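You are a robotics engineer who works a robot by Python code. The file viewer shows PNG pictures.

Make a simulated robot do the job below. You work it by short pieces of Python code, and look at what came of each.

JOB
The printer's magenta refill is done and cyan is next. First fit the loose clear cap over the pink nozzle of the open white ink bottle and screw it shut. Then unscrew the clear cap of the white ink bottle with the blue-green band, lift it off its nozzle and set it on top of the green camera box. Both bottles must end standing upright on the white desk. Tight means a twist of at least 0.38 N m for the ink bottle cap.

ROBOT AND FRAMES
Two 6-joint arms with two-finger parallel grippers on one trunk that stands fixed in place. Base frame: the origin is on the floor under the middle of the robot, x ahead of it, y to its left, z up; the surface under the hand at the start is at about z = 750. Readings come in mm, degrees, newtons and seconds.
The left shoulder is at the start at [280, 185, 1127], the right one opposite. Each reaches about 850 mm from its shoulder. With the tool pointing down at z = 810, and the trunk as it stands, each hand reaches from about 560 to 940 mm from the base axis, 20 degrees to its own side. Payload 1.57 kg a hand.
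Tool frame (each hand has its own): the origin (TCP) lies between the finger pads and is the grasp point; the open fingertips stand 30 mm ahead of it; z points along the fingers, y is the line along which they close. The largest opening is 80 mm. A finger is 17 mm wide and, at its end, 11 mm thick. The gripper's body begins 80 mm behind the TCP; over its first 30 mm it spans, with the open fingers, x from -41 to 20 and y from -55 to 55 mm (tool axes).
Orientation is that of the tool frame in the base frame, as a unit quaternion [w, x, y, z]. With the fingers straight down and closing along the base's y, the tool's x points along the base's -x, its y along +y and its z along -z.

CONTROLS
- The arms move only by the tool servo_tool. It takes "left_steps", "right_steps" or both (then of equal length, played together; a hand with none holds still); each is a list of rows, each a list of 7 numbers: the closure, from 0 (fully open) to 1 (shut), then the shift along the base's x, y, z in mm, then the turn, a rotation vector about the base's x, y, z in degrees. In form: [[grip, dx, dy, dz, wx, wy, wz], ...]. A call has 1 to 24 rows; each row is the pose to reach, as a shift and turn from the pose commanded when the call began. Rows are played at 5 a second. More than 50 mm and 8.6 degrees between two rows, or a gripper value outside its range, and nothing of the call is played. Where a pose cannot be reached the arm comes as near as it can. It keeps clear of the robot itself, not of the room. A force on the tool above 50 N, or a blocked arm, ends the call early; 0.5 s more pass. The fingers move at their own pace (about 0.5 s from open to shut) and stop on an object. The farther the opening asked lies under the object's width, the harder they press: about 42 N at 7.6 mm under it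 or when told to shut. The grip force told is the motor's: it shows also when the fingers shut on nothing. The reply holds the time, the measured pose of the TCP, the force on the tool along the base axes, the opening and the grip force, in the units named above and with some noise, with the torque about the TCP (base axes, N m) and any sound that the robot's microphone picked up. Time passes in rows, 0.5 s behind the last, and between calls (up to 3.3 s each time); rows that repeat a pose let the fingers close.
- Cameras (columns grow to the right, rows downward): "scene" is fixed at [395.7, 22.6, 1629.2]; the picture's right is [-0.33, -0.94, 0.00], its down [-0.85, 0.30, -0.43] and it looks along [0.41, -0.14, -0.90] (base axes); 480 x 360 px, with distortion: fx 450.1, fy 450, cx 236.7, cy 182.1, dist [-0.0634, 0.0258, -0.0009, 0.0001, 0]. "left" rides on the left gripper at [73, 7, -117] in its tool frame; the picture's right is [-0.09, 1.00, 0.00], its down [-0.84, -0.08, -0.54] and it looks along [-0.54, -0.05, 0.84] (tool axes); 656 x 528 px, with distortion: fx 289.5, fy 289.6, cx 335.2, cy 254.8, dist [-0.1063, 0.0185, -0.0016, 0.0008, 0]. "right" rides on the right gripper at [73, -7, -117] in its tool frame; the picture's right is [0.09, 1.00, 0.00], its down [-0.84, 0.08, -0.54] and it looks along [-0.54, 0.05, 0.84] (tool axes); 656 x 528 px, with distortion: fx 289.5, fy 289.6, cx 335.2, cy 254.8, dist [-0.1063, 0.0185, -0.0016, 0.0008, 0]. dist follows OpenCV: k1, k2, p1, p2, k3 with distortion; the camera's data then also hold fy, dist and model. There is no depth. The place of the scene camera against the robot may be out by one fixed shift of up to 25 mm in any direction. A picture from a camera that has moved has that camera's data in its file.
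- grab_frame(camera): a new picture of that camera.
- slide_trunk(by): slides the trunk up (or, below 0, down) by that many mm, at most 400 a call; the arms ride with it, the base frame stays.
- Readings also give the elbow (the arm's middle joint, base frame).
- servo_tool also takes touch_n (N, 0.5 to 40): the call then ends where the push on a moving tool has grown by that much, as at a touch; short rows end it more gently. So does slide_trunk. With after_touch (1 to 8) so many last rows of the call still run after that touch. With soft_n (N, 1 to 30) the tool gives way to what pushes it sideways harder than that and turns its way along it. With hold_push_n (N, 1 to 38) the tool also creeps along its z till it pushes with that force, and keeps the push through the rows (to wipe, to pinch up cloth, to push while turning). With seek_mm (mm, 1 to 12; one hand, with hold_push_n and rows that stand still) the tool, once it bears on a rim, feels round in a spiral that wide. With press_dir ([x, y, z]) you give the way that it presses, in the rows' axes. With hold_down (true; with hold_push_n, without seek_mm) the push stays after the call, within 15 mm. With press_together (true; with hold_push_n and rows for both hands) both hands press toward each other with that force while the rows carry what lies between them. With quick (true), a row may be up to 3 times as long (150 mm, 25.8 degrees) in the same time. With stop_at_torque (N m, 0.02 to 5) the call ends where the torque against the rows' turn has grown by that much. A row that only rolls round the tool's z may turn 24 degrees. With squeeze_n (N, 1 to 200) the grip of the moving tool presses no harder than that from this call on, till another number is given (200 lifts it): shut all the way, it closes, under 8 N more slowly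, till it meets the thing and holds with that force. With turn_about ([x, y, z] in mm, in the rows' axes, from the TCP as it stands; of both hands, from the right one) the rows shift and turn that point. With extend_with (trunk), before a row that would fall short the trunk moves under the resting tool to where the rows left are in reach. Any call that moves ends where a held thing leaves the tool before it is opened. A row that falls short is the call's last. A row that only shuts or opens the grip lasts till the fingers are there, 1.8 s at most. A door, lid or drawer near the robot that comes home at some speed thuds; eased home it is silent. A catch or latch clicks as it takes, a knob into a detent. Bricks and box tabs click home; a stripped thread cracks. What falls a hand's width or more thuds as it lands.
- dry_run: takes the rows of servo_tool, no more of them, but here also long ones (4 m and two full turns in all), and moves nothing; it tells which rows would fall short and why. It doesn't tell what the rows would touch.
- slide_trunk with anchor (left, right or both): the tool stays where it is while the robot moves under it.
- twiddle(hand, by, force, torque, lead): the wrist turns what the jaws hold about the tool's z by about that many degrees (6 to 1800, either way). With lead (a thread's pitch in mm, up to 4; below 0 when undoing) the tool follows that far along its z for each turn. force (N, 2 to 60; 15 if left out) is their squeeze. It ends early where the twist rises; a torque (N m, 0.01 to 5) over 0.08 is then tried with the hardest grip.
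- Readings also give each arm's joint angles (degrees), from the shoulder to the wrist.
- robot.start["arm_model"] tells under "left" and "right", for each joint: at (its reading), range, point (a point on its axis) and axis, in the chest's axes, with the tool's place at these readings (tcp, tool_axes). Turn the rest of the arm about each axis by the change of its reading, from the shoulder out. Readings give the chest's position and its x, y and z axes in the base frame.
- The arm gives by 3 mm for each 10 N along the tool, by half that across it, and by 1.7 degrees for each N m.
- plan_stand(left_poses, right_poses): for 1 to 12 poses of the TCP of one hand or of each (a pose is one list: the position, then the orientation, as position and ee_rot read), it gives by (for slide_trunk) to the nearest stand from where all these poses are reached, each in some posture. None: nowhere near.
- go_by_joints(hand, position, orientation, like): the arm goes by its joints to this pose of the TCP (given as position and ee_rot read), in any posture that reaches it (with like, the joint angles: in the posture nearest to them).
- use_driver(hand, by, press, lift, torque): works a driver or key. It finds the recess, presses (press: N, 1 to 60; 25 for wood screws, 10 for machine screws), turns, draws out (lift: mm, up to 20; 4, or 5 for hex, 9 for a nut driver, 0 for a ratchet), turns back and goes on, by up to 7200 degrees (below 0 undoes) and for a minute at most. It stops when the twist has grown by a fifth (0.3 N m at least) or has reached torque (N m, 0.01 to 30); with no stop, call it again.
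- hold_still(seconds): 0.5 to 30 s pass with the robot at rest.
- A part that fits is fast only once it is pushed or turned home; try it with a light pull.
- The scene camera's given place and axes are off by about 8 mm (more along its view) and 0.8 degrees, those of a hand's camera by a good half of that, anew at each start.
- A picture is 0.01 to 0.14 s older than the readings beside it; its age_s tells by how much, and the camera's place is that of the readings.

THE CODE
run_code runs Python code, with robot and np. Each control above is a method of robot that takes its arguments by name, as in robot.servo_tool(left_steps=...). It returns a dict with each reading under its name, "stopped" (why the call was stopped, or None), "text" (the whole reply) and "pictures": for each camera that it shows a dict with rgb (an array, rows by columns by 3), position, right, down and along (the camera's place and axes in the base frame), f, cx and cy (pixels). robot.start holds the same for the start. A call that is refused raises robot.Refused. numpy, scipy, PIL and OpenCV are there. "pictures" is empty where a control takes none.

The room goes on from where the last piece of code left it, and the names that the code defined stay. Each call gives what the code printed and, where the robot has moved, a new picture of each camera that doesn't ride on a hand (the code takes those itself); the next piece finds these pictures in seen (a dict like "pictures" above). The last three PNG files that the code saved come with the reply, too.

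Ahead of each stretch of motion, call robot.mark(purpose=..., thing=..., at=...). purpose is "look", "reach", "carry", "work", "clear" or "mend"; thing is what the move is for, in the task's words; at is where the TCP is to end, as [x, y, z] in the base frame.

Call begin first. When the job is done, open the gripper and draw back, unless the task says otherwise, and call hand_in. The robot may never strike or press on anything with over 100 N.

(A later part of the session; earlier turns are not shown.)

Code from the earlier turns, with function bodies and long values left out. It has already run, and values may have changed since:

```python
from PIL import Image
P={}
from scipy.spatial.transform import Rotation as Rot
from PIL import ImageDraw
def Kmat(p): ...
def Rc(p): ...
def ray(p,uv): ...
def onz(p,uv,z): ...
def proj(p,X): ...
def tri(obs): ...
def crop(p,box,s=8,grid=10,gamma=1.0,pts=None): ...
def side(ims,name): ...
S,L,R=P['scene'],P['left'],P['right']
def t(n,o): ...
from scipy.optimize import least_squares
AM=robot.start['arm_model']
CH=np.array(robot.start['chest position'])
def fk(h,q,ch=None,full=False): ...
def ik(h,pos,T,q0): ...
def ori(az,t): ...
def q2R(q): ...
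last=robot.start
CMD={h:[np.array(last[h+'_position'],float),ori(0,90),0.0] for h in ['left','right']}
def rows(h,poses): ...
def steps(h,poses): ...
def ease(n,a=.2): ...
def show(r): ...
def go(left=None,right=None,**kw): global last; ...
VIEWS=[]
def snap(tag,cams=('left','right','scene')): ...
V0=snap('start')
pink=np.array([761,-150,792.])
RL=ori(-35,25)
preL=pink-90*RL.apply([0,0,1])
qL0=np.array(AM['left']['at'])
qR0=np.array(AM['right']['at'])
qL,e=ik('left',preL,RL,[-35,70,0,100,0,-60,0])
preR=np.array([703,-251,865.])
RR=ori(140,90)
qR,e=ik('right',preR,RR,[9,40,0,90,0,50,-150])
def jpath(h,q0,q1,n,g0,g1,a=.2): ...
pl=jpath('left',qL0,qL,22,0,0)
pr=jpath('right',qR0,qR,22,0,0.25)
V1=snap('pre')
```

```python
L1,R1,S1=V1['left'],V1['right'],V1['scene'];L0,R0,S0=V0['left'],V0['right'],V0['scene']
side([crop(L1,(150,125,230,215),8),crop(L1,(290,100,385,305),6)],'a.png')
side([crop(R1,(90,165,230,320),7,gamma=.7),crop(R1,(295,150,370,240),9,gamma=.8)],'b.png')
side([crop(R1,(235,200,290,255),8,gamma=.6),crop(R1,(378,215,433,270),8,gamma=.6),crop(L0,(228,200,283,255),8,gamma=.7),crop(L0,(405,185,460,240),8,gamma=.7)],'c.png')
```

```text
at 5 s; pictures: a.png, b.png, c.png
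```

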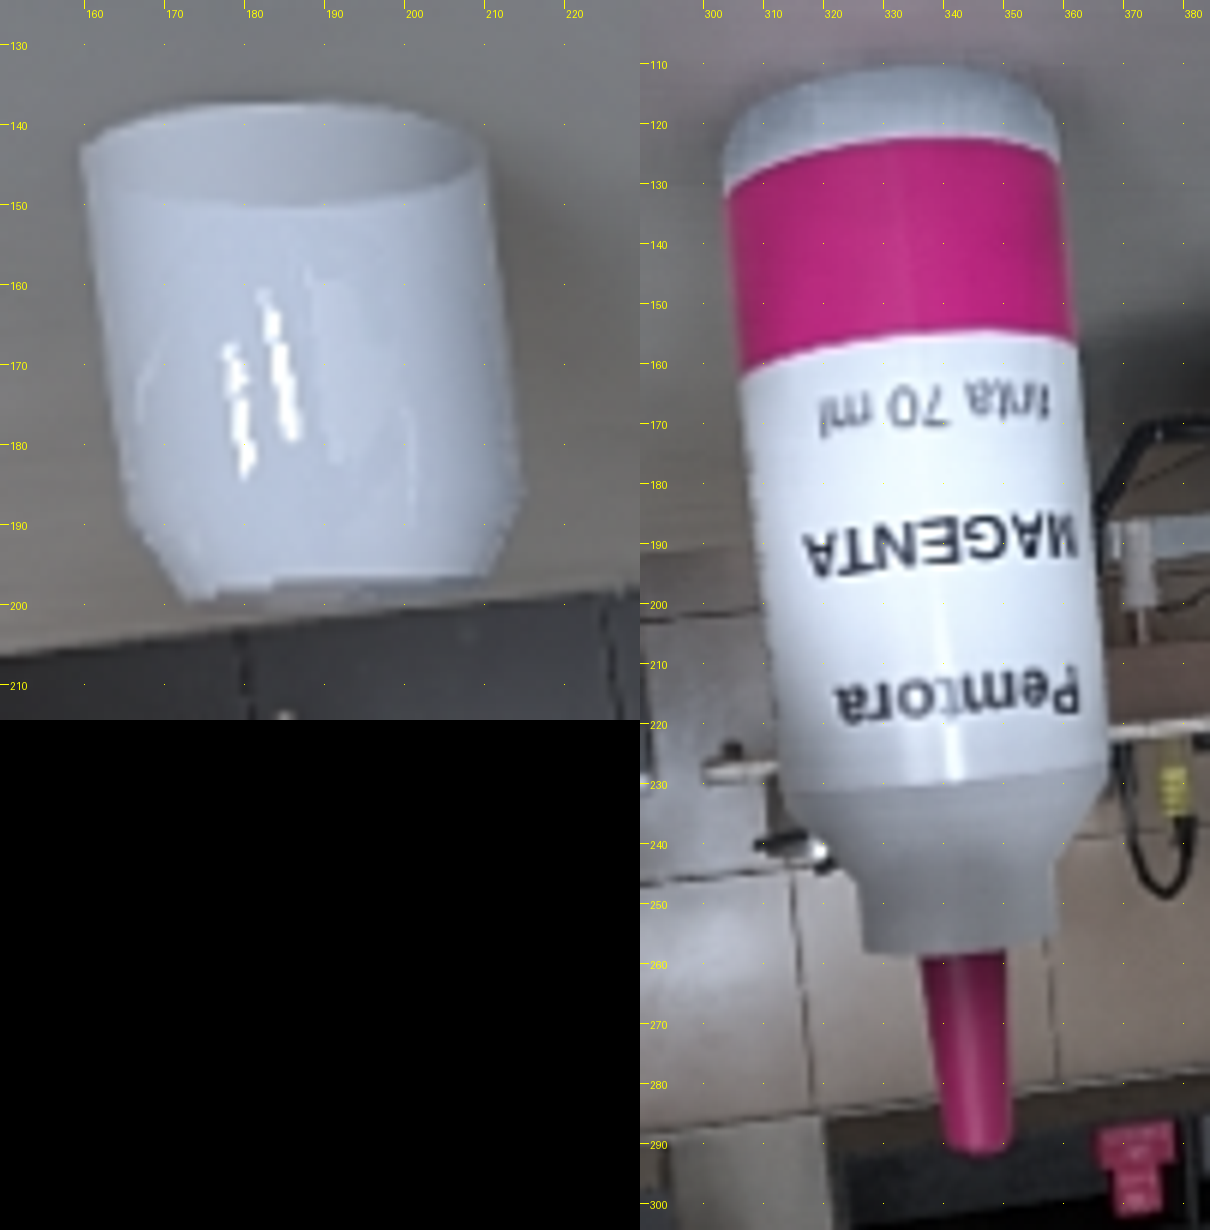

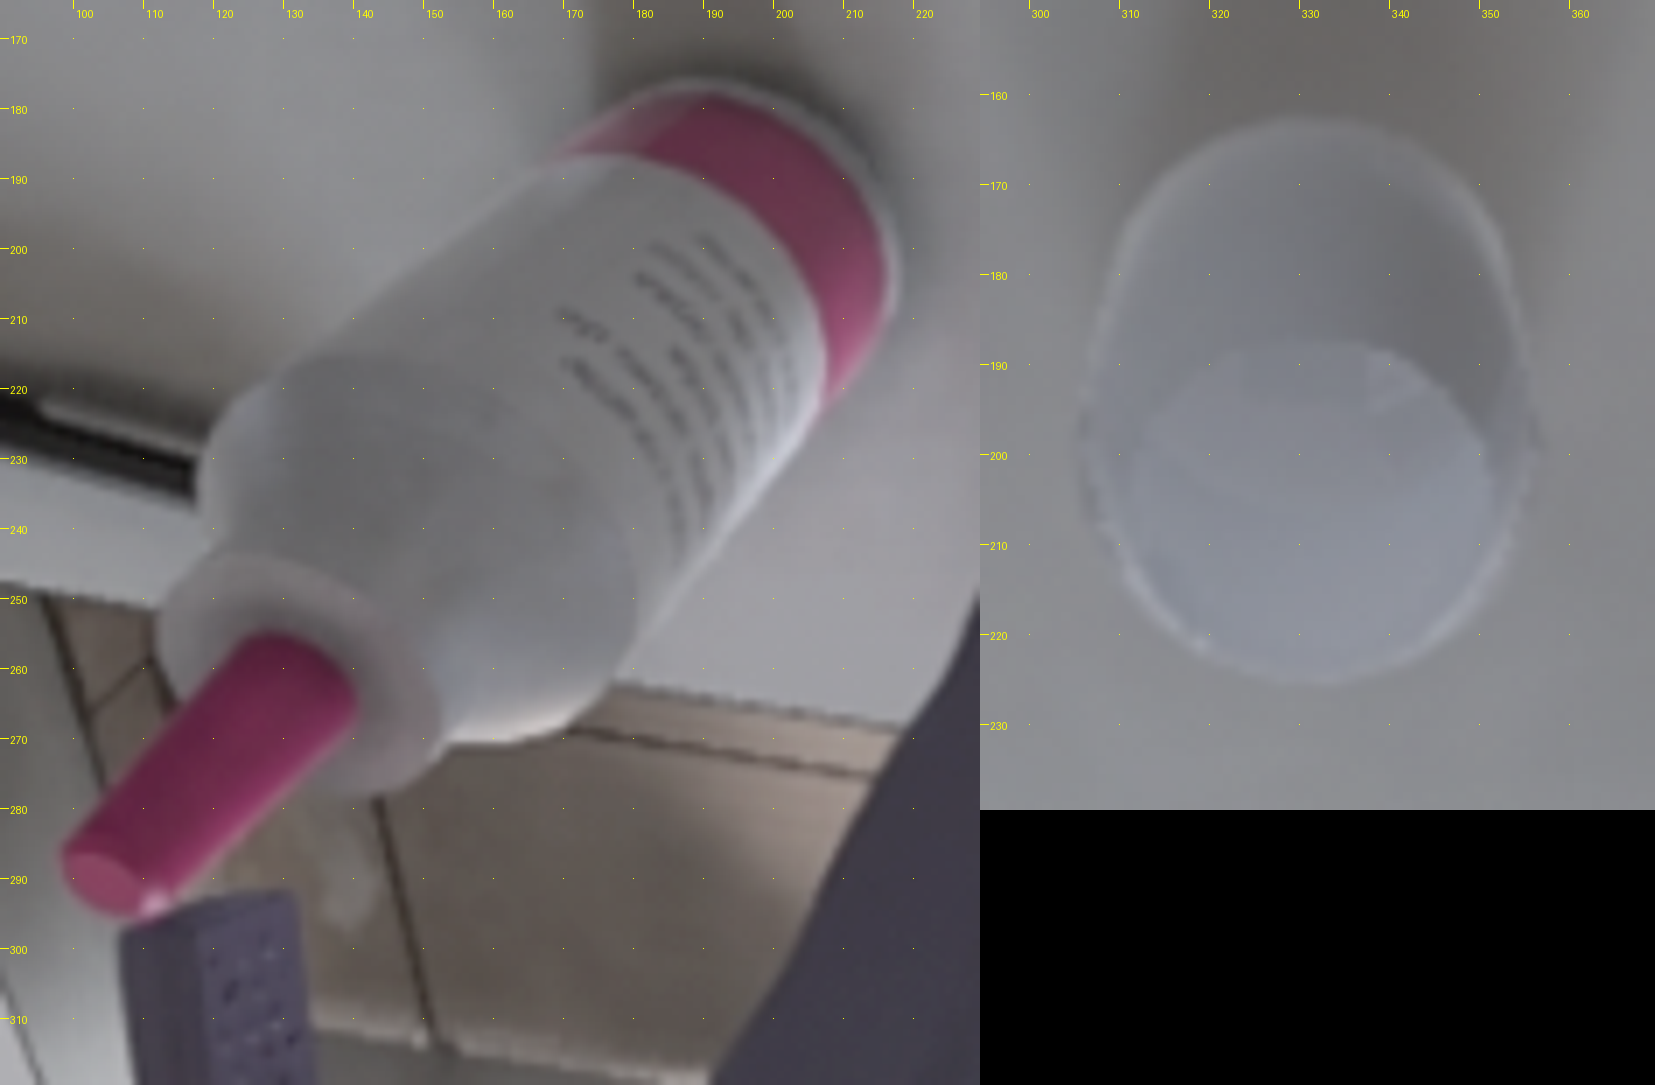

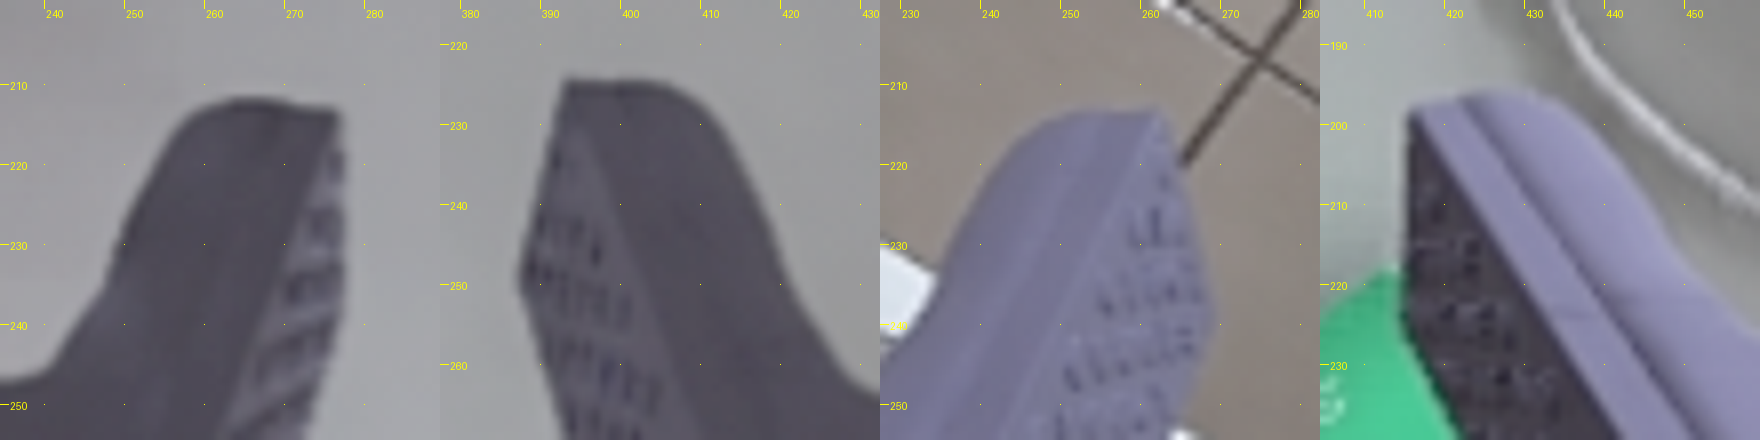

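```python
def tiles(lst,name,h=12,s=11,n=6,gamma=.8):
    W=2*h*s;rowsn=(len(lst)+n-1)//n
    o=Image.new('RGB',(n*(W+4),rowsn*(W+4)))
    for i,(lab,p,uv) in enumerate(lst):
        u,v=int(round(uv[0])),int(round(uv[1]))
        im=crop(p,(u-h,v-h,u+h,v+h),s,5,gamma,pts=[uv]);ImageDraw.Draw(im).text((30,W-14),f"{lab} {p['cam']} {p['tag']} {uv[0]:.1f},{uv[1]:.1f}",fill='cyan')
        o.paste(im,((i%n)*(W+4),(i//n)*(W+4)))
    o.save(name)
F=[('tileA',L0,(340,122)),('tileA',R0,(536,68)),('tileA',S0,(184.5,328)),
('tileB',L0,(182.5,143)),('tileB',R0,(370.5,38)),('tileC',L0,(275.5,207)),('tileC',R0,(434,143)),
('box1',L0,(383,267.5)),('box1',R0,(569,301.5)),('box1',S1,(96,230)),('box2',L0,(437.3,321.5)),('box2',R0,(572.5,347.3)),('box2',S1,(35,187)),
('box3',R0,(607,334)),('box3',S1,(10,216)),('box4',R0,(608,285.5)),('box4',S1,(69,262)),('box4',R1,(3,412)),
('tray',R0,(394.5,306)),('tray',S1,(236.5,154.5)),('tray',R1,(77,132.5)),('tray',L1,(415,155)),
('corner',L0,(292,278)),('corner',S0,(175.5,191.5)),('corner',L1,(632,74)),('corner',R1,(40,240)),
('pen',L0,(283,298)),('pen',S0,(177.5,171)),('pen',L1,(587,107)),('pen',R1,(3,202))]
tiles(F,'a.png')
G=[('s1',L0,(157.3,431.5)),('s2',L0,(235.5,432.3)),('s3',L0,(452,420.5)),('s4',L0,(540.5,409.7)),
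('s1',R0,(160,441.5)),('s2',R0,(244,450.5)),('s3',R0,(445.5,457)),('s4',R0,(518.5,454.3)),
('f',R0,(260,212)),('f',R0,(410.5,226.5)),('rf',L1,(166,256)),('lf',R1,(132,292))]
tiles(G,'b.png',h=18,s=9,n=4,gamma=.6)
```

```text
at 5 s; pictures: a.png, b.png
```

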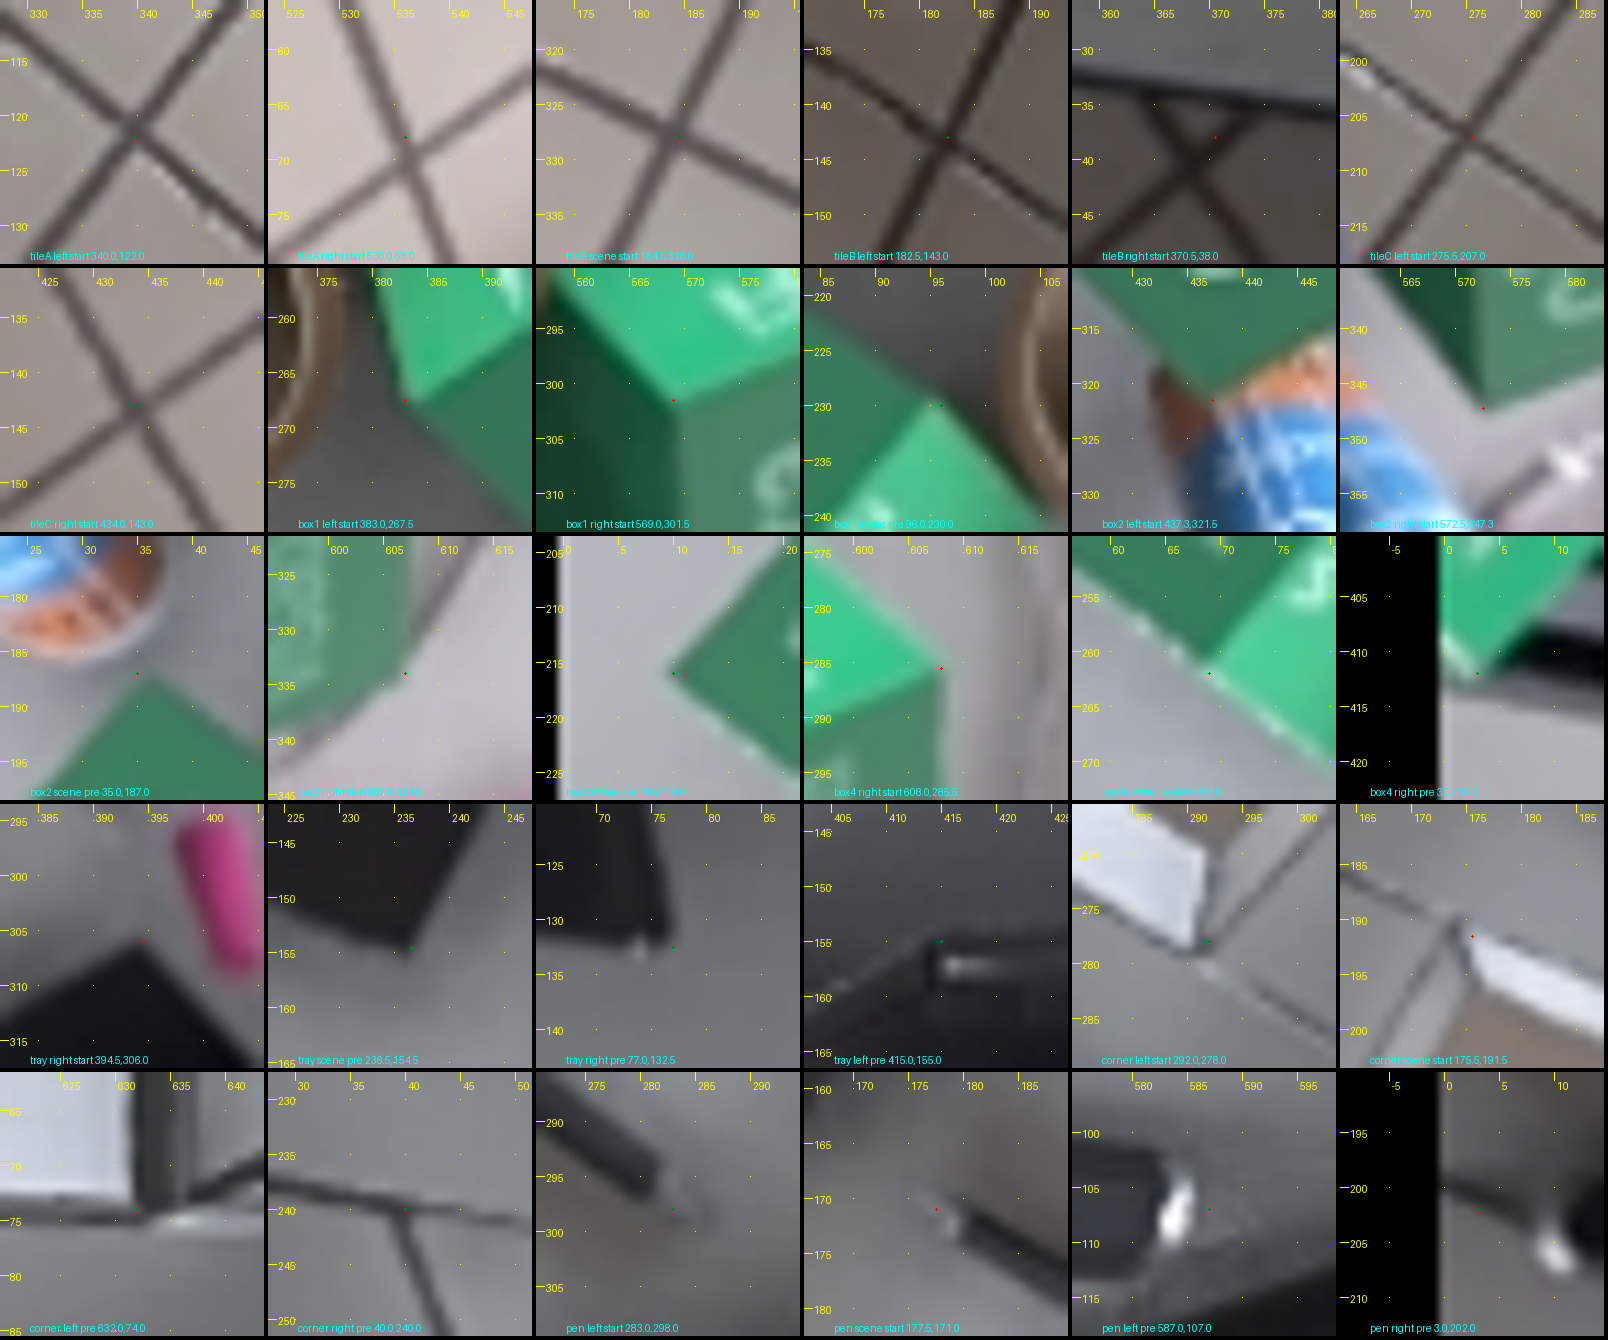

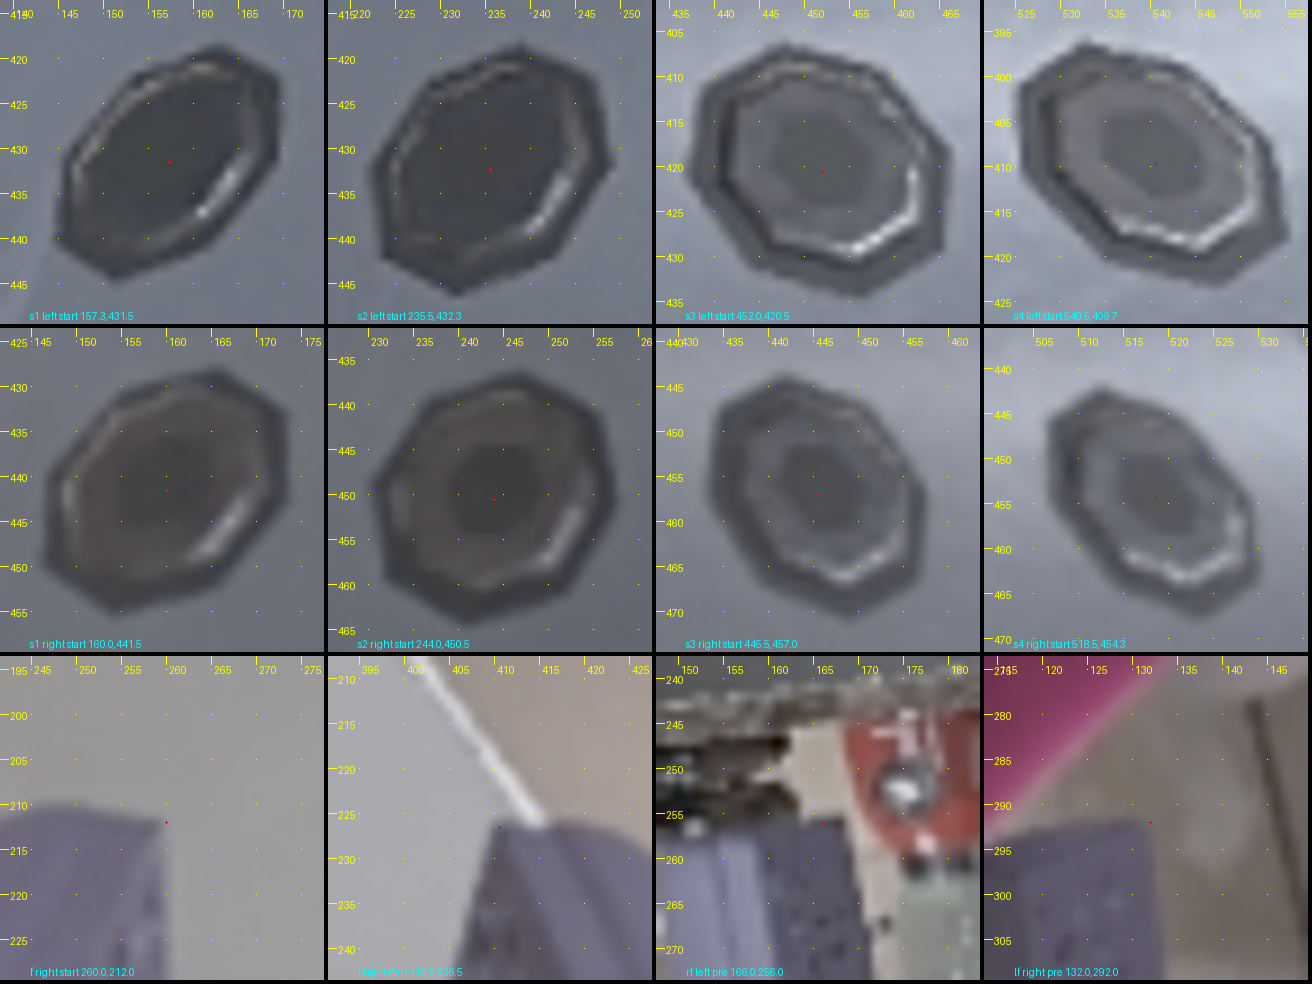

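```python
OBS=[ # name, view, uv, sigma
('tileA',L0,(339.8,121.5),.5),('tileA',R0,(536.3,70.3),.5),('tileA',S0,(184,328.3),.5),
('tileB',L0,(182.5,143.8),.5),('tileB',R0,(433,143.5),.5),
('tileD',R0,(368.2,40.5),.5),('tileD',L0,(238,38),1.5),
('box1',L0,(383.2,268),.6),('box1',R0,(569,301.7),.6),('box1',S1,(95.2,228.8),.6),
('box2',L0,(437.3,321.7),.6),('box2',R0,(572.5,347.7),.6),('box2',S1,(35.8,186.7),.6),
('box3',R0,(607.3,334),1),('box3',S1,(9.2,216),.6),('box4',R0,(608.5,285.3),.6),('box4',S1,(68.7,262),.7),('box4',R1,(2.7,412.7),1.5),
('tray',R0,(394.2,306),.7),('tray',S1,(236,155.3),.7),('tray',R1,(76.5,133),1.5),('tray',L1,(414,157),1.5),
('corner',L0,(291,279),.8),('corner',S0,(174,190.3),.8),('corner',L1,(633.5,74.7),1.5),('corner',R1,(39.3,240),1),
('tip',L0,(159.2,302.7),.6),('tip',R0,(404,308),.6),('tip',S0,(263.7,165.5),.6),('tip',L1,(346,291.2),.6),('tip',R1,(105,290.7),.6),
('neck',L1,(343,256.2),.7),('neck',R1,(132.5,261),.8),('neck',S0,(263.2,171.3),.7),
('capt',L0,(115.3,247.5),.8),('capt',R0,(340.8,243),.8),('capt',L1,(191,198.3),.8),('capt',R1,(331.2,206.2),.8),
('capb',L1,(184.7,143.5),.6),('capb',R1,(331.3,184.3),1),('capb',S0,(316,200.5),.8),('capb',R0,(341.7,230),1),('capb',L0,(127.8,235.8),1),
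# tool-fixed points: (hand that bears it, kind, side)
(('left','s1',-1),L0,(157.2,431.5),.6),(('left','s2',-1),L0,(235.7,432.3),.6),(('left','s2',1),L0,(451.8,420.5),.6),(('left','s1',1),L0,(540.3,409.7),.6),
(('right','s1',-1),R0,(160,441.6),.6),(('right','s2',-1),R0,(244,450.4),.6),(('right','s2',1),R0,(445.2,457),.6),(('right','s1',1),R0,(518.3,454.8),.6),
(('left','fn',-1),L0,(262.7,213),.6),(('left','ff',-1),L0,(269.3,238),1.2),(('left','fn',1),L0,(415.5,198),.6),(('left','ff',1),L0,(414.4,224.3),1.2),
(('right','fn',-1),R0,(259.7,211.7),.6),(('right','fn',1),R0,(409.8,226),.6),
(('right','fn',-1),R1,(277,213),.6),(('right','ff',-1),R1,(277.8,238),1.2),(('right','fn',1),R1,(392.8,224.3),.6),(('right','ff',1),R1,(387,249.5),1.2),
(('right','fn',-1),L1,(168.3,255.3),.8),(('left','fn',1),R1,(131.8,291.3),.8)]
def corr(p,c):
    q=dict(p);M=Rc(p);q['position']=p['position']+M.T@c[:3]
    M2=Rot.from_rotvec(np.radians(c[3:])).as_matrix().T@M
    q['right'],q['down'],q['along']=M2;return q
PAR={'c_left':np.zeros(6),'c_right':np.zeros(6),'c_scene':np.zeros(6),'pink':np.array([761,-150,869,843.]),'cap':np.array([703,-251,790,750.]),
 's1':np.array([20,35,-90.]),'s2':np.array([20,18,-90.]),'fing':np.array([8.5,0,30.])}
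def viewof(cam,tag): return [v for v in VIEWS if v['cam']==cam and v['tag']==tag][0]
def point(n,v,A):
    if isinstance(n,tuple):
        h,k,sg=n;w=viewof(h,v['tag'])
        if k in('s1','s2'): x=A[k]*[1,sg,1]
        else: x=np.array([A['fing'][0]*(1 if k=='fn' else -1),sg*(w['gap']/2+A['fing'][1]),A['fing'][2]])
        return w['tcp']+w['rot'].apply(x)
    if n=='tip':return A['pink'][[0,1,2]]
    if n=='neck':return A['pink'][[0,1,3]]
    if n=='capt':return A['cap'][[0,1,2]]
    if n=='capb':return A['cap'][[0,1,3]]
    return A[n]
def BA(verbose=True):
    for n,v,uv,s in OBS:
        if isinstance(n,str) and n not in PAR and n not in('tip','neck','capt','capb'):
            PAR[n]=tri([(o[1],o[2]) for o in OBS if o[0]==n])[0]
        k='v_'+v['cam']+v['tag']
        if v['cam']!='scene' and k not in PAR: PAR[k]=np.zeros(6)
    keys=list(PAR);x0=np.concatenate([PAR[k] for k in keys])
    def un(x):
        A={};i=0
        for k in keys:A[k]=x[i:i+len(PAR[k])];i+=len(PAR[k])
        return A
    def f(x):
        A=un(x);res=[];cache={}
        for n,v,uv,s in OBS:
            own=isinstance(n,tuple) and n[0]==v['cam']
            key=(id(v),own)
            if key not in cache:
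                c=A['c_'+v['cam']]
                if v['cam']!='scene' and not own:c=c+A['v_'+v['cam']+v['tag']]
                cache[key]=corr(v,c)
            res+=list((proj(cache[key],point(n,v,A))[0]-uv)/s)
        for k in keys:
            if k in('c_left','c_right'):res+=list(A[k]/[3,3,4,.4,.4,.4])
            if k=='c_scene':res+=list(A[k]/[12,12,15,.7,.7,.7])
            if k.startswith('v_'):res+=list(A[k]/[.35,.35,.35,.1,.1,.1])
            if k.startswith('tile'):res.append(A[k][2]/2)
        res+=list((A['fing']-[8.5,0,30])/[1,.7,1])
        return np.array(res)
    s=least_squares(f,x0,loss='soft_l1',f_scale=1.5,x_scale='jac');A=un(s.x)
    sd=un(np.sqrt(np.diag(np.linalg.pinv(s.jac.T@s.jac))))
    PAR.update(A)
    if verbose:
        for k in keys:print(k,A[k],'+-',sd[k])
        for i,(n,v,uv,sg) in enumerate(OBS):
            e=s.fun[2*i:2*i+2]
            if np.abs(e).max()>1.7:print('big',n,v['cam'],v['tag'],e*sg)
        print('rms',np.sqrt(np.mean(s.fun**2)))
def cal(v):
    c=PAR['c_'+v['cam']]+PAR.get('v_'+v['cam']+v['tag'],0);return corr(v,c)
for v in VIEWS:
    if v['cam']!='scene':print(v['cam'],v['rot'].inv().apply(v['position']-v['tcp']),v['rot'].inv().apply(v['along'])*100)
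BA()
```

```text
left [  71.86    6.9  -117.74] [-53.73  -4.92  84.19]
right [  73.93   -5.6  -116.35] [-54.     4.94  84.03]
left [  72.15    6.48 -118.12] [-54.02  -5.03  84.01]
right [  72.94   -7.43 -116.59] [-53.8    4.87  84.16]
c_left [-2.98  0.16  6.49 -0.15  0.    0.6 ] +- [0.27 0.74 1.02 0.18 0.12 0.12]
c_right [-2.22 -4.23  3.91 -0.1   0.79 -0.6 ] +- [0.45 0.75 1.03 0.18 0.13 0.12]
c_scene [ -1.97 -15.83  24.01  -0.89  -0.46   0.82] +- [4.06 5.93 3.52 0.38 0.26 0.2 ]
pink [ 757.06 -146.64  871.13  845.19] +- [0.61 0.71 0.85 0.88]
cap [ 701.12 -245.93  791.49  749.58] +- [0.61 0.66 0.94 0.94]
s1 [ 22.01  31.61 -90.55] +- [2.18 1.33 1.34]
s2 [ 21.87  17.35 -90.49] +- [2.27 0.76 1.36]
fing [ 7.91  0.53 29.01] +- [0.24 0.32 0.91]
tileA [658.59 147.63   0.75] +- [5.72 2.87 2.09]
v_leftstart [-0.01  0.07 -0.21  0.08 -0.03  0.02] +- [0.35 0.35 0.39 0.1  0.09 0.09]
v_rightstart [ 0.09 -0.06  0.18 -0.19 -0.08 -0.15] +- [0.35 0.35 0.38 0.14 0.1  0.13]
tileB [ 552.17 -110.12  694.05] +- [1.66 1.19 2.52]
tileD [ 350.75 -178.79   -0.24] +- [2.88 2.59 2.  ]
box1 [763.97 185.14 820.84] +- [1.8  1.35 2.16]
box2 [891.5  279.31 819.36] +- [2.8  2.05 2.59]
box3 [846.45 338.17 820.31] +- [3.03 2.99 3.56]
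box4 [719.69 245.53 820.39] +- [1.76 2.17 1.91]
v_rightpre [ 0.11 -0.17 -0.01  0.03  0.04  0.04] +- [0.34 0.34 0.34 0.09 0.09 0.1 ]
tray [ 845.36 -123.2   770.29] +- [1.29 1.08 1.43]
v_leftpre [ 0.35 -0.36 -0.04  0.19  0.17  0.05] +- [0.42 0.42 0.34 0.15 0.13 0.1 ]
corner [823.43  23.61 749.21] +- [1.33 1.2  1.27]
big tileA left start [ 0.43 -1.9 ]
big tileA right start [-99.93  71.73]
big tileB left start [  0.35 -13.65]
big capt right start [ 1.59 -0.41]
big ('right', 'fn', -1) right pre [ 3.04 -0.48]
big ('right', 'fn', 1) right pre [ 3.07 -0.71]
big ('right', 'ff', 1) right pre [ 2.85 -1.13]
big ('right', 'fn', -1) left pre [70.34 -6.15]
rms 33.01399563765835
at 5 s; pictures: none, as the robot has not moved
```

```python
for n,v,uv in [('A',L0,(339.8,121.5)),('B',L0,(182.5,143.8)),('C',L0,(275.2,207)),('r1',R0,(536.3,70.3)),('r2',R0,(433,143.5)),('r3',R0,(368.2,40.5)),('l',L0,(425,13)),('r',R0,(570,167))]:print(n,onz(cal(v),uv,0))
MNT={}
for h,sg in(('left',1),('right',-1)):
    al=np.array([-.5388,-.0493*sg,.841]);al/=np.linalg.norm(al);ri=np.array([-.0912*sg,.9958,0]);ri-=al*(ri@al);ri/=np.linalg.norm(ri)
    MNT[h]=(np.array([72.8,6.65*sg,-117.]),np.array([ri,np.cross(al,ri),al]))
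def fixview(v):
    if v['cam']=='scene' or v.get('fixed'):return
    t,M=MNT[v['cam']]
    Rt=Rot.from_matrix(Rc(v).T@M);pt=v['position']-Rt.apply(t)
    print(v['cam'],v['tag'],'tcp diff',pt-v['tcp'],np.degrees((Rt*v['rot'].inv()).as_rotvec()))
    v['rot']=Rot.concatenate([Rt,v['rot']]).mean();v['tcp']=(pt+v['tcp'])/2
    v['position']=v['tcp']+v['rot'].apply(t);v['right'],v['down'],v['along']=v['rot'].apply(M);v['fixed']=True
for v in VIEWS:fixview(v)
```

```text
A [665.33 145.38   0.  ]
B [ 670.02 -486.97    0.  ]
C [ 983.92 -169.11    0.  ]
r1 [347.95 456.18   0.  ]
r2 [666.18 135.78   0.  ]
r3 [ 350.72 -179.31    0.  ]
l [344.62 459.52   0.  ]
r [671.8  778.35   0.  ]
left start tcp diff [0.74 0.26 0.62] [ 0.07  0.09 -0.1 ]
right start tcp diff [-0.97  1.06 -0.55] [ 0.   -0.08 -0.  ]
left pre tcp diff [-0.8   0.2   1.28] [-0.05 -0.08 -0.05]
right pre tcp diff [ 0.75  0.49 -0.49] [-0.01 -0.06 -0.01]
at 5 s; pictures: none, as the robot has not moved
```

```python
OBS=[o for o in OBS if not(o[0]=='tileB' or (o[0]=='tileA' and o[1] is R0) or (o[0]==('right','fn',-1) and o[1] is L1))]
OBS+=[('tileA',R0,(433,143.5),.5),('tileE',R0,(536.3,70.3),.5),('tileE',L0,(425,13.5),1.2),(('right','fn',1),L1,(168.3,255.3),.8)]
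PAR.pop('tileB')
BA()
```

```text
c_left [-2.3   2.07  4.99 -0.03 -0.14  0.69] +- [0.21 0.67 0.9  0.15 0.1  0.1 ]
c_right [-1.56 -5.14  2.47 -0.24  0.78 -0.6 ] +- [0.36 0.66 0.91 0.15 0.12 0.11]
c_scene [-5.82 -7.77 21.94 -0.34 -0.19  0.83] +- [3.56 2.91 3.33 0.19 0.22 0.18]
pink [ 756.84 -147.09  872.4   846.39] +- [0.52 0.62 0.72 0.75]
cap [ 700.38 -246.73  792.25  750.06] +- [0.5  0.6  0.84 0.83]
s1 [ 19.02  33.68 -90.66] +- [1.5  0.94 1.01]
s2 [ 18.77  18.52 -90.56] +- [1.59 0.55 1.03]
fing [ 7.85  0.85 28.8 ] +- [0.21 0.25 0.77]
tileA [665.46 141.48  -0.57] +- [2.65 2.14 2.02]
v_leftstart [-0.02  0.05 -0.03  0.01 -0.04 -0.03] +- [0.34 0.34 0.34 0.08 0.08 0.09]
v_rightstart [ 0.01 -0.01  0.05 -0.04  0.01 -0.01] +- [0.34 0.34 0.35 0.09 0.08 0.09]
tileD [ 348.44 -176.     -0.02] +- [2.67 2.2  1.99]
box1 [762.62 184.24 824.19] +- [1.63 1.23 1.96]
box2 [889.7  277.75 822.77] +- [2.49 1.8  2.32]
box3 [844.47 336.12 824.06] +- [2.78 2.75 3.33]
box4 [718.5  244.61 823.52] +- [1.64 2.08 1.81]
v_rightpre [ 0.1   0.2  -0.09 -0.05  0.02 -0.02] +- [0.33 0.34 0.34 0.1  0.09 0.09]
tray [ 845.12 -123.47  771.24] +- [1.15 0.99 1.3 ]
v_leftpre [ 0.1  -0.19  0.05  0.06  0.03  0.02] +- [0.32 0.34 0.34 0.1  0.08 0.09]
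corner [823.12  23.63 750.66] +- [1.18 1.05 1.11]
tileE [346.22 460.54   0.22] +- [3.11 2.99 1.99]
rms 0.4978442075198424
at 5 s; pictures: none, as the robot has not moved
```

```python
def onax(v,uv,xy):
    o,d=ray(cal(v),uv);s=((np.array(xy)-o[:2])@d[:2])/(d[:2]@d[:2]);X=o+s*d
    n=np.array([-d[1],d[0]])/np.linalg.norm(d[:2]);return np.array([(X[:2]-xy)@n,X[2]])
pk=PAR['pink'][:2];cp=PAR['cap'][:2]
for uv in [(306,160),(362.3,156),(313,232),(367.5,228),(325.5,245),(358.3,243),(327,258),(359,255),(336,259),(350.5,257)]:print('bottle',uv,onax(L1,uv,pk))
for uv in [(159.3,143.5),(210,143),(165.3,188),(215,186),(172.5,199.5),(209.5,196.5)]:print('cap',uv,onax(L1,uv,cp))
def tc(n,o):return t(n,[(cal(v),uv) for v,uv in o])
tc('cyan top',[(L0,(350.7,340.5)),(R0,(537,357.5)),(S0,(106,166.5))])
tc('cyan tip',[(L0,(350.7,335.3)),(S0,(108,169.3))])
tc('tape top',[(L0,(352.5,262)),(R0,(538,291.5)),(S0,(122,224))])
print(onz(cal(L0),(327.5,262),798),onz(cal(L0),(377,262),798))
tc('paper corner',[(L1,(606,342)),(S0,(165,97.5))])
tc('printer button',[(L1,(587,280)),(S0,(160.5,124.5))])
for uv in [(163,165),(63,123)]:print('printer base',onz(cal(S0),uv,750))
for uv in [(150,128),(37,81),(147,122),(46,83),(165,97.5),(58,66)]:print('printer top',onz(cal(S0),uv,905),onz(cal(S0),uv,930))
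Image.fromarray(S1['rgb']).resize((1440,1080),Image.LANCZOS).save('a.png')
```

```text
bottle (306, 160) [-19.64 776.62]
bottle (362.3, 156) [ 19.74 777.66]
bottle (313, 232) [-19.76 826.99]
bottle (367.5, 228) [ 19.23 827.73]
bottle (325.5, 245) [-11.78 837.17]
bottle (358.3, 243) [ 11.84 837.88]
bottle (327, 258) [-11.62 846.66]
bottle (359, 255) [ 11.63 846.58]
bottle (336, 259) [ -5.2  848.06]
bottle (350.5, 257) [  5.39 847.55]
cap (159.3, 143.5) [-18.03 750.09]
cap (210, 143) [ 18.83 750.21]
cap (165.3, 188) [-17.68 783.38]
cap (215, 186) [ 18.87 784.09]
cap (172.5, 199.5) [-13.71 792.3 ]
cap (209.5, 196.5) [ 13.7 792. ]
cyan top [848.93 126.84 883.18] [0.75 0.21 0.9 ]
cyan tip [847.02 126.7  874.57] [0.06 0.06]
tape top [767.89 139.33 793.25] [0.07 0.82 0.76]
[760.48 100.05 798.  ] [768.85 177.82 798.  ]
paper corner [905.28   6.74 949.65] [19.72 19.72]
printer button [897.16   8.7  889.61] [0.27 0.27]
printer base [889.15  29.05 750.  ]
printer base [1072.9   216.06  750.  ]
printer top [886.25  29.64 905.  ] [869.54  29.4  930.  ]
printer top [1071.06  213.27  905.  ] [1047.82  206.54  930.  ]
printer top [900.91  31.52 905.  ] [883.68  31.2  930.  ]
printer top [1059.58  196.93  905.  ] [1036.75  190.78  930.  ]
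printer top [942.65 -15.23 905.  ] [923.95 -13.89 930.  ]
printer top [1093.47  166.99  905.  ] [1069.44  161.89  930.  ]
at 5 s; pictures: a.png
```

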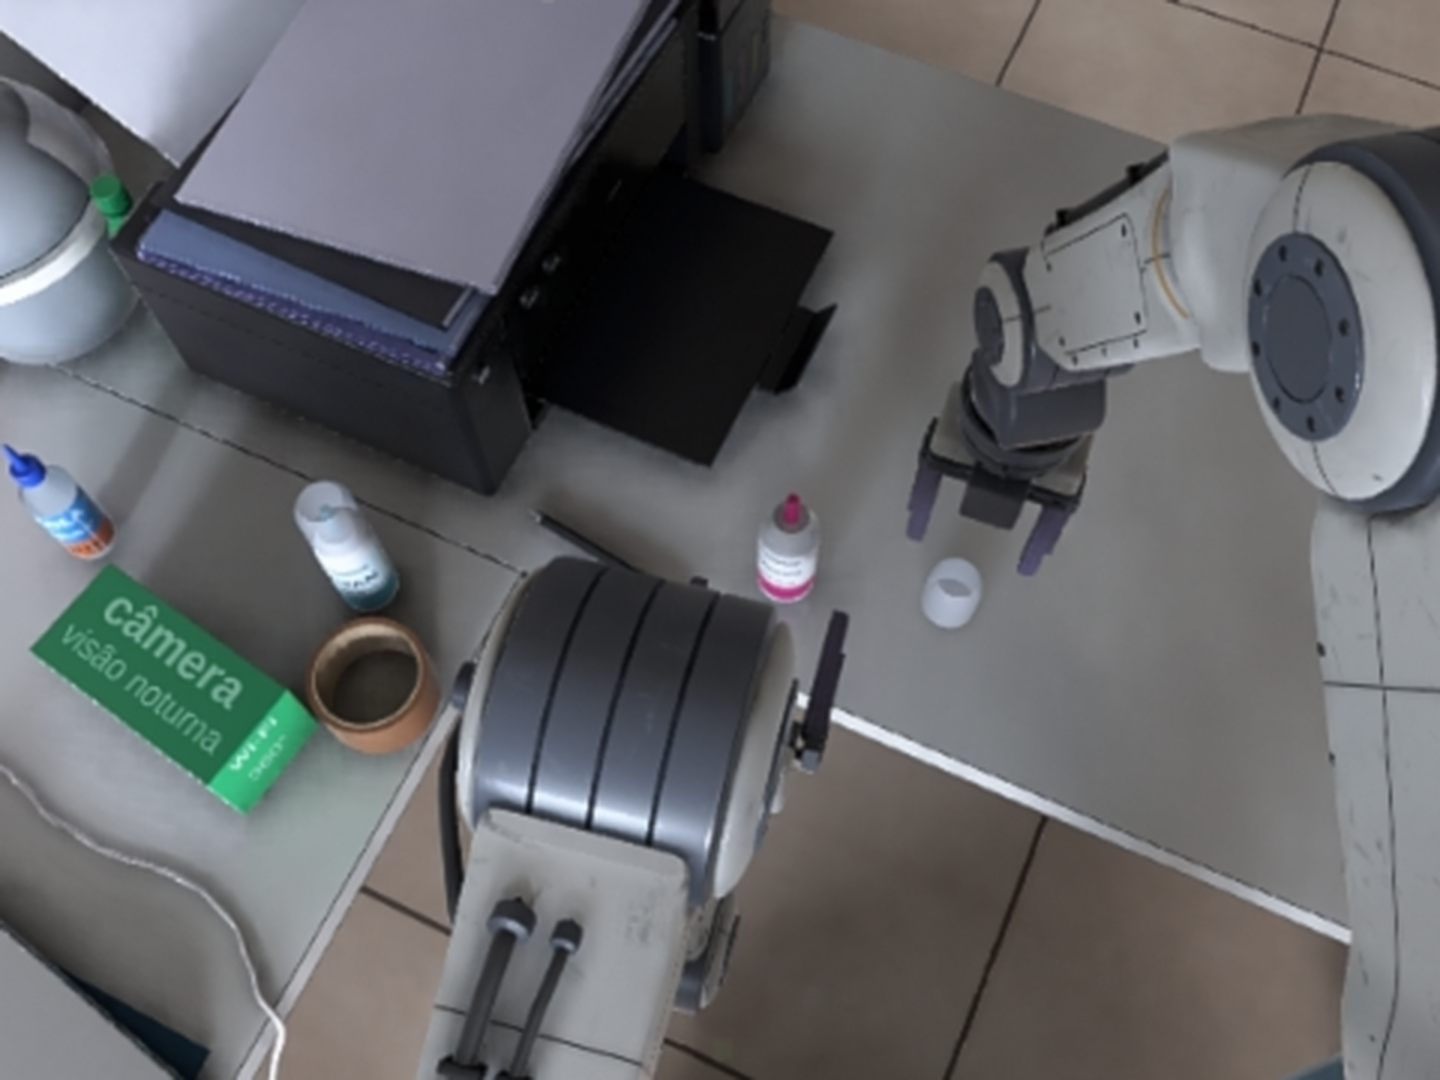

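```python
def line(h,p,r=None,g=None,n=6,a=.25,start=None):
    p0,r0,g0=CMD[h] if start is None else start
    p=p0 if p is None else np.array(p,float);r=r0 if r is None else r;g=g0 if g is None else g
    rv=(r*r0.inv()).as_rotvec()
    return [(p0+(p-p0)*s,Rot.from_rotvec(rv*s)*r0,float(np.clip(g0+(g-g0)*s,0,1))) for s in ease(n,a)]
def snap2(tag,cams=('left','right','scene')):
    V=snap(tag,cams)
    for v in V.values():fixview(v)
    return V
def full(v,name,s=2,gamma=.8):
    a=(255*(v['rgb']/255.)**gamma).astype(np.uint8);im=Image.fromarray(a);im.resize((im.width*s,im.height*s),Image.LANCZOS).save(name)
def circ(c,r,n=36):
    a=np.linspace(0,2*np.pi,n,endpoint=False);return np.array(c)+r*np.c_[np.cos(a),np.sin(a),0*a]
robot.mark(purpose='reach',thing='loose clear cap (right hand) and open white ink bottle (left hand)',at=[700.4,-246.7,786])
r=go(left=line('left',[756.8,-147.1,795],g=.22,n=7),right=line('right',[700.4,-246.7,786],g=.32,n=7))
V2=snap2('at')
side([crop(V2['left'],(200,60,480,400),3,20),crop(V2['right'],(230,170,430,380),4,20,gamma=.7,pts=np.r_[proj(cal(V2['right']),circ([*cp,750],18.3)),proj(cal(V2['right']),circ([*cp,792.2],13.7))])],'a.png')
```

```text
t 6.8 stopped None
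left [756.0, -147.8, 797.1] [0.511, 0.253, 0.805, -0.162] F [-0.2, -0.5, 1.2] M [0.02, 0.01, 0.0] gap 62.7 0.1 q [-34.8, 74.3, 0.0, 102.4, -0.3, -61.6, 0.2]
right [700.1, -245.8, 784.2] [0.001, 0.94, -0.343, 0.001] F [-1.0, -0.5, 0.2] M [-0.01, 0.03, 0.0] gap 55.1 0.0 q [8.3, 57.3, 0.0, 103.9, -0.6, 18.7, -147.7]
left joints allow a turn about the tool's z of [170.0, -170.0]
right joints allow a turn about the tool's z of [320.0, -20.0]
left at tcp diff [ 1.27  0.37 -0.34] [-0.12 -0.05 -0.11]
right at tcp diff [-0.37  0.25  0.62] [-0.   -0.    0.05]
at 7 s; pictures: scene, a.png
```

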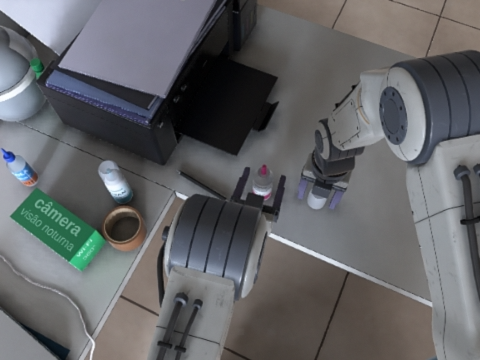

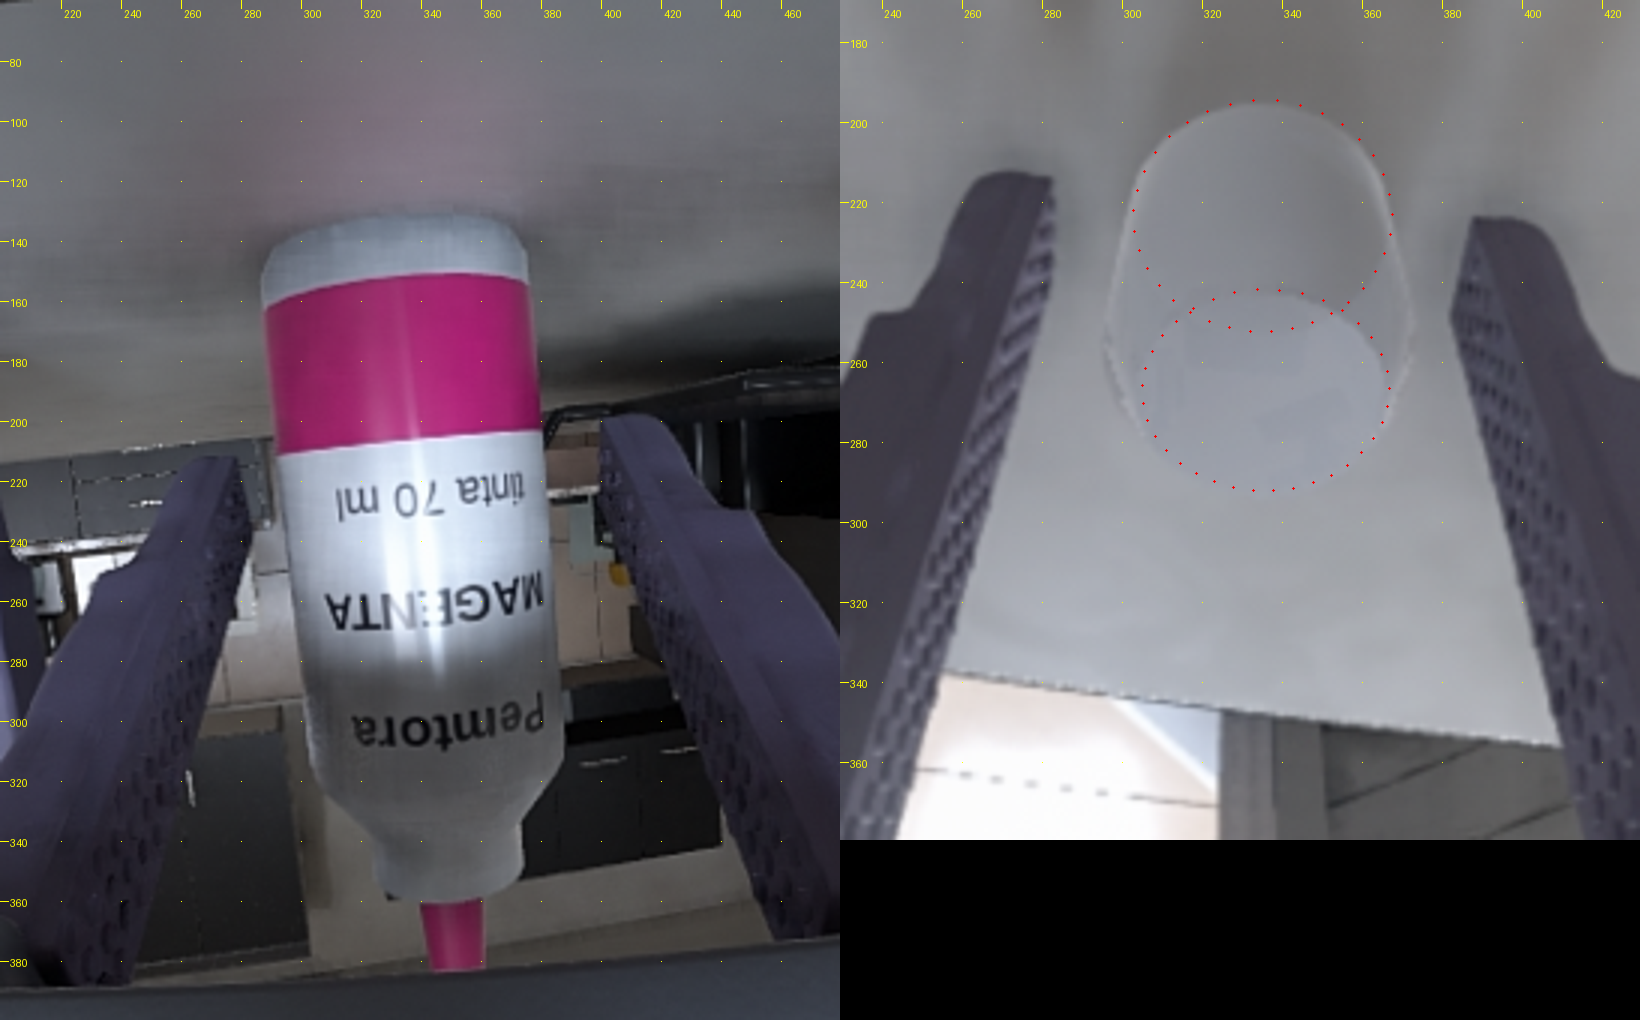

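```python
L2,R2=V2['left'],V2['right']
for uv in [(292,212),(380.5,203),(325,351),(374,346),(342.5,380),(361.3,380)]:print(uv,onax(L2,uv,pk))
print(L2['tcp'],R2['tcp'],onz(cal(R2),(334.7,267.5),792.2))
robot.mark(purpose='reach',thing='loose clear cap (right hand) and open white ink bottle (left hand)',at=[700.4,-246.7,786])
pL=CMD['left'][0]+RL.apply([0,-1,0])
r=go(left=[(pL,RL,1)]*2,right=[(CMD['right'][0],CMD['right'][1],1)]*2,squeeze_n=20)
V3=snap2('grip')
side([crop(V3['left'],(200,60,480,400),3,20),crop(V3['right'],(230,170,430,380),4,20,gamma=.7,pts=np.r_[proj(cal(V3['right']),circ([*cp,750],18.3)),proj(cal(V3['right']),circ([*cp,792.2],13.7))])],'a.png')
```

```text
(292, 212) [-20.97 779.47]
(380.5, 203) [ 18.85 779.15]
(325, 351) [-12.77 846.94]
(374, 346) [ 11.16 846.57]
(342.5, 380) [ -5.68 863.85]
(361.3, 380) [  3.69 864.77]
[ 756.63 -147.62  796.93] [ 699.92 -245.68  784.51] [ 701.17 -246.59  792.2 ]
t 7.8 stopped None
left [755.7, -148.3, 796.6] [0.511, 0.253, 0.805, -0.162] F [0.6, -0.9, 0.0] M [0.0, 0.02, -0.02] gap 46.4 0.0 q [-34.9, 74.4, 0.0, 102.3, -0.2, -61.6, 0.2]
right [700.2, -245.8, 784.3] [0.001, 0.94, -0.343, 0.001] F [-0.3, 0.1, 0.7] M [0.0, 0.02, 0.05] gap 38.6 0.0 q [8.3, 57.3, 0.0, 103.8, -0.6, 18.8, -147.7]
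left joints allow a turn about the tool's z of [170.0, -170.0]
right joints allow a turn about the tool's z of [320.0, -20.0]
left grip tcp diff [ 1.99  0.88 -0.34] [-0.09 -0.07 -0.07]
right grip tcp diff [-0.31  0.17  0.55] [0.01 0.02 0.05]
at 8 s; pictures: scene, a.png
```

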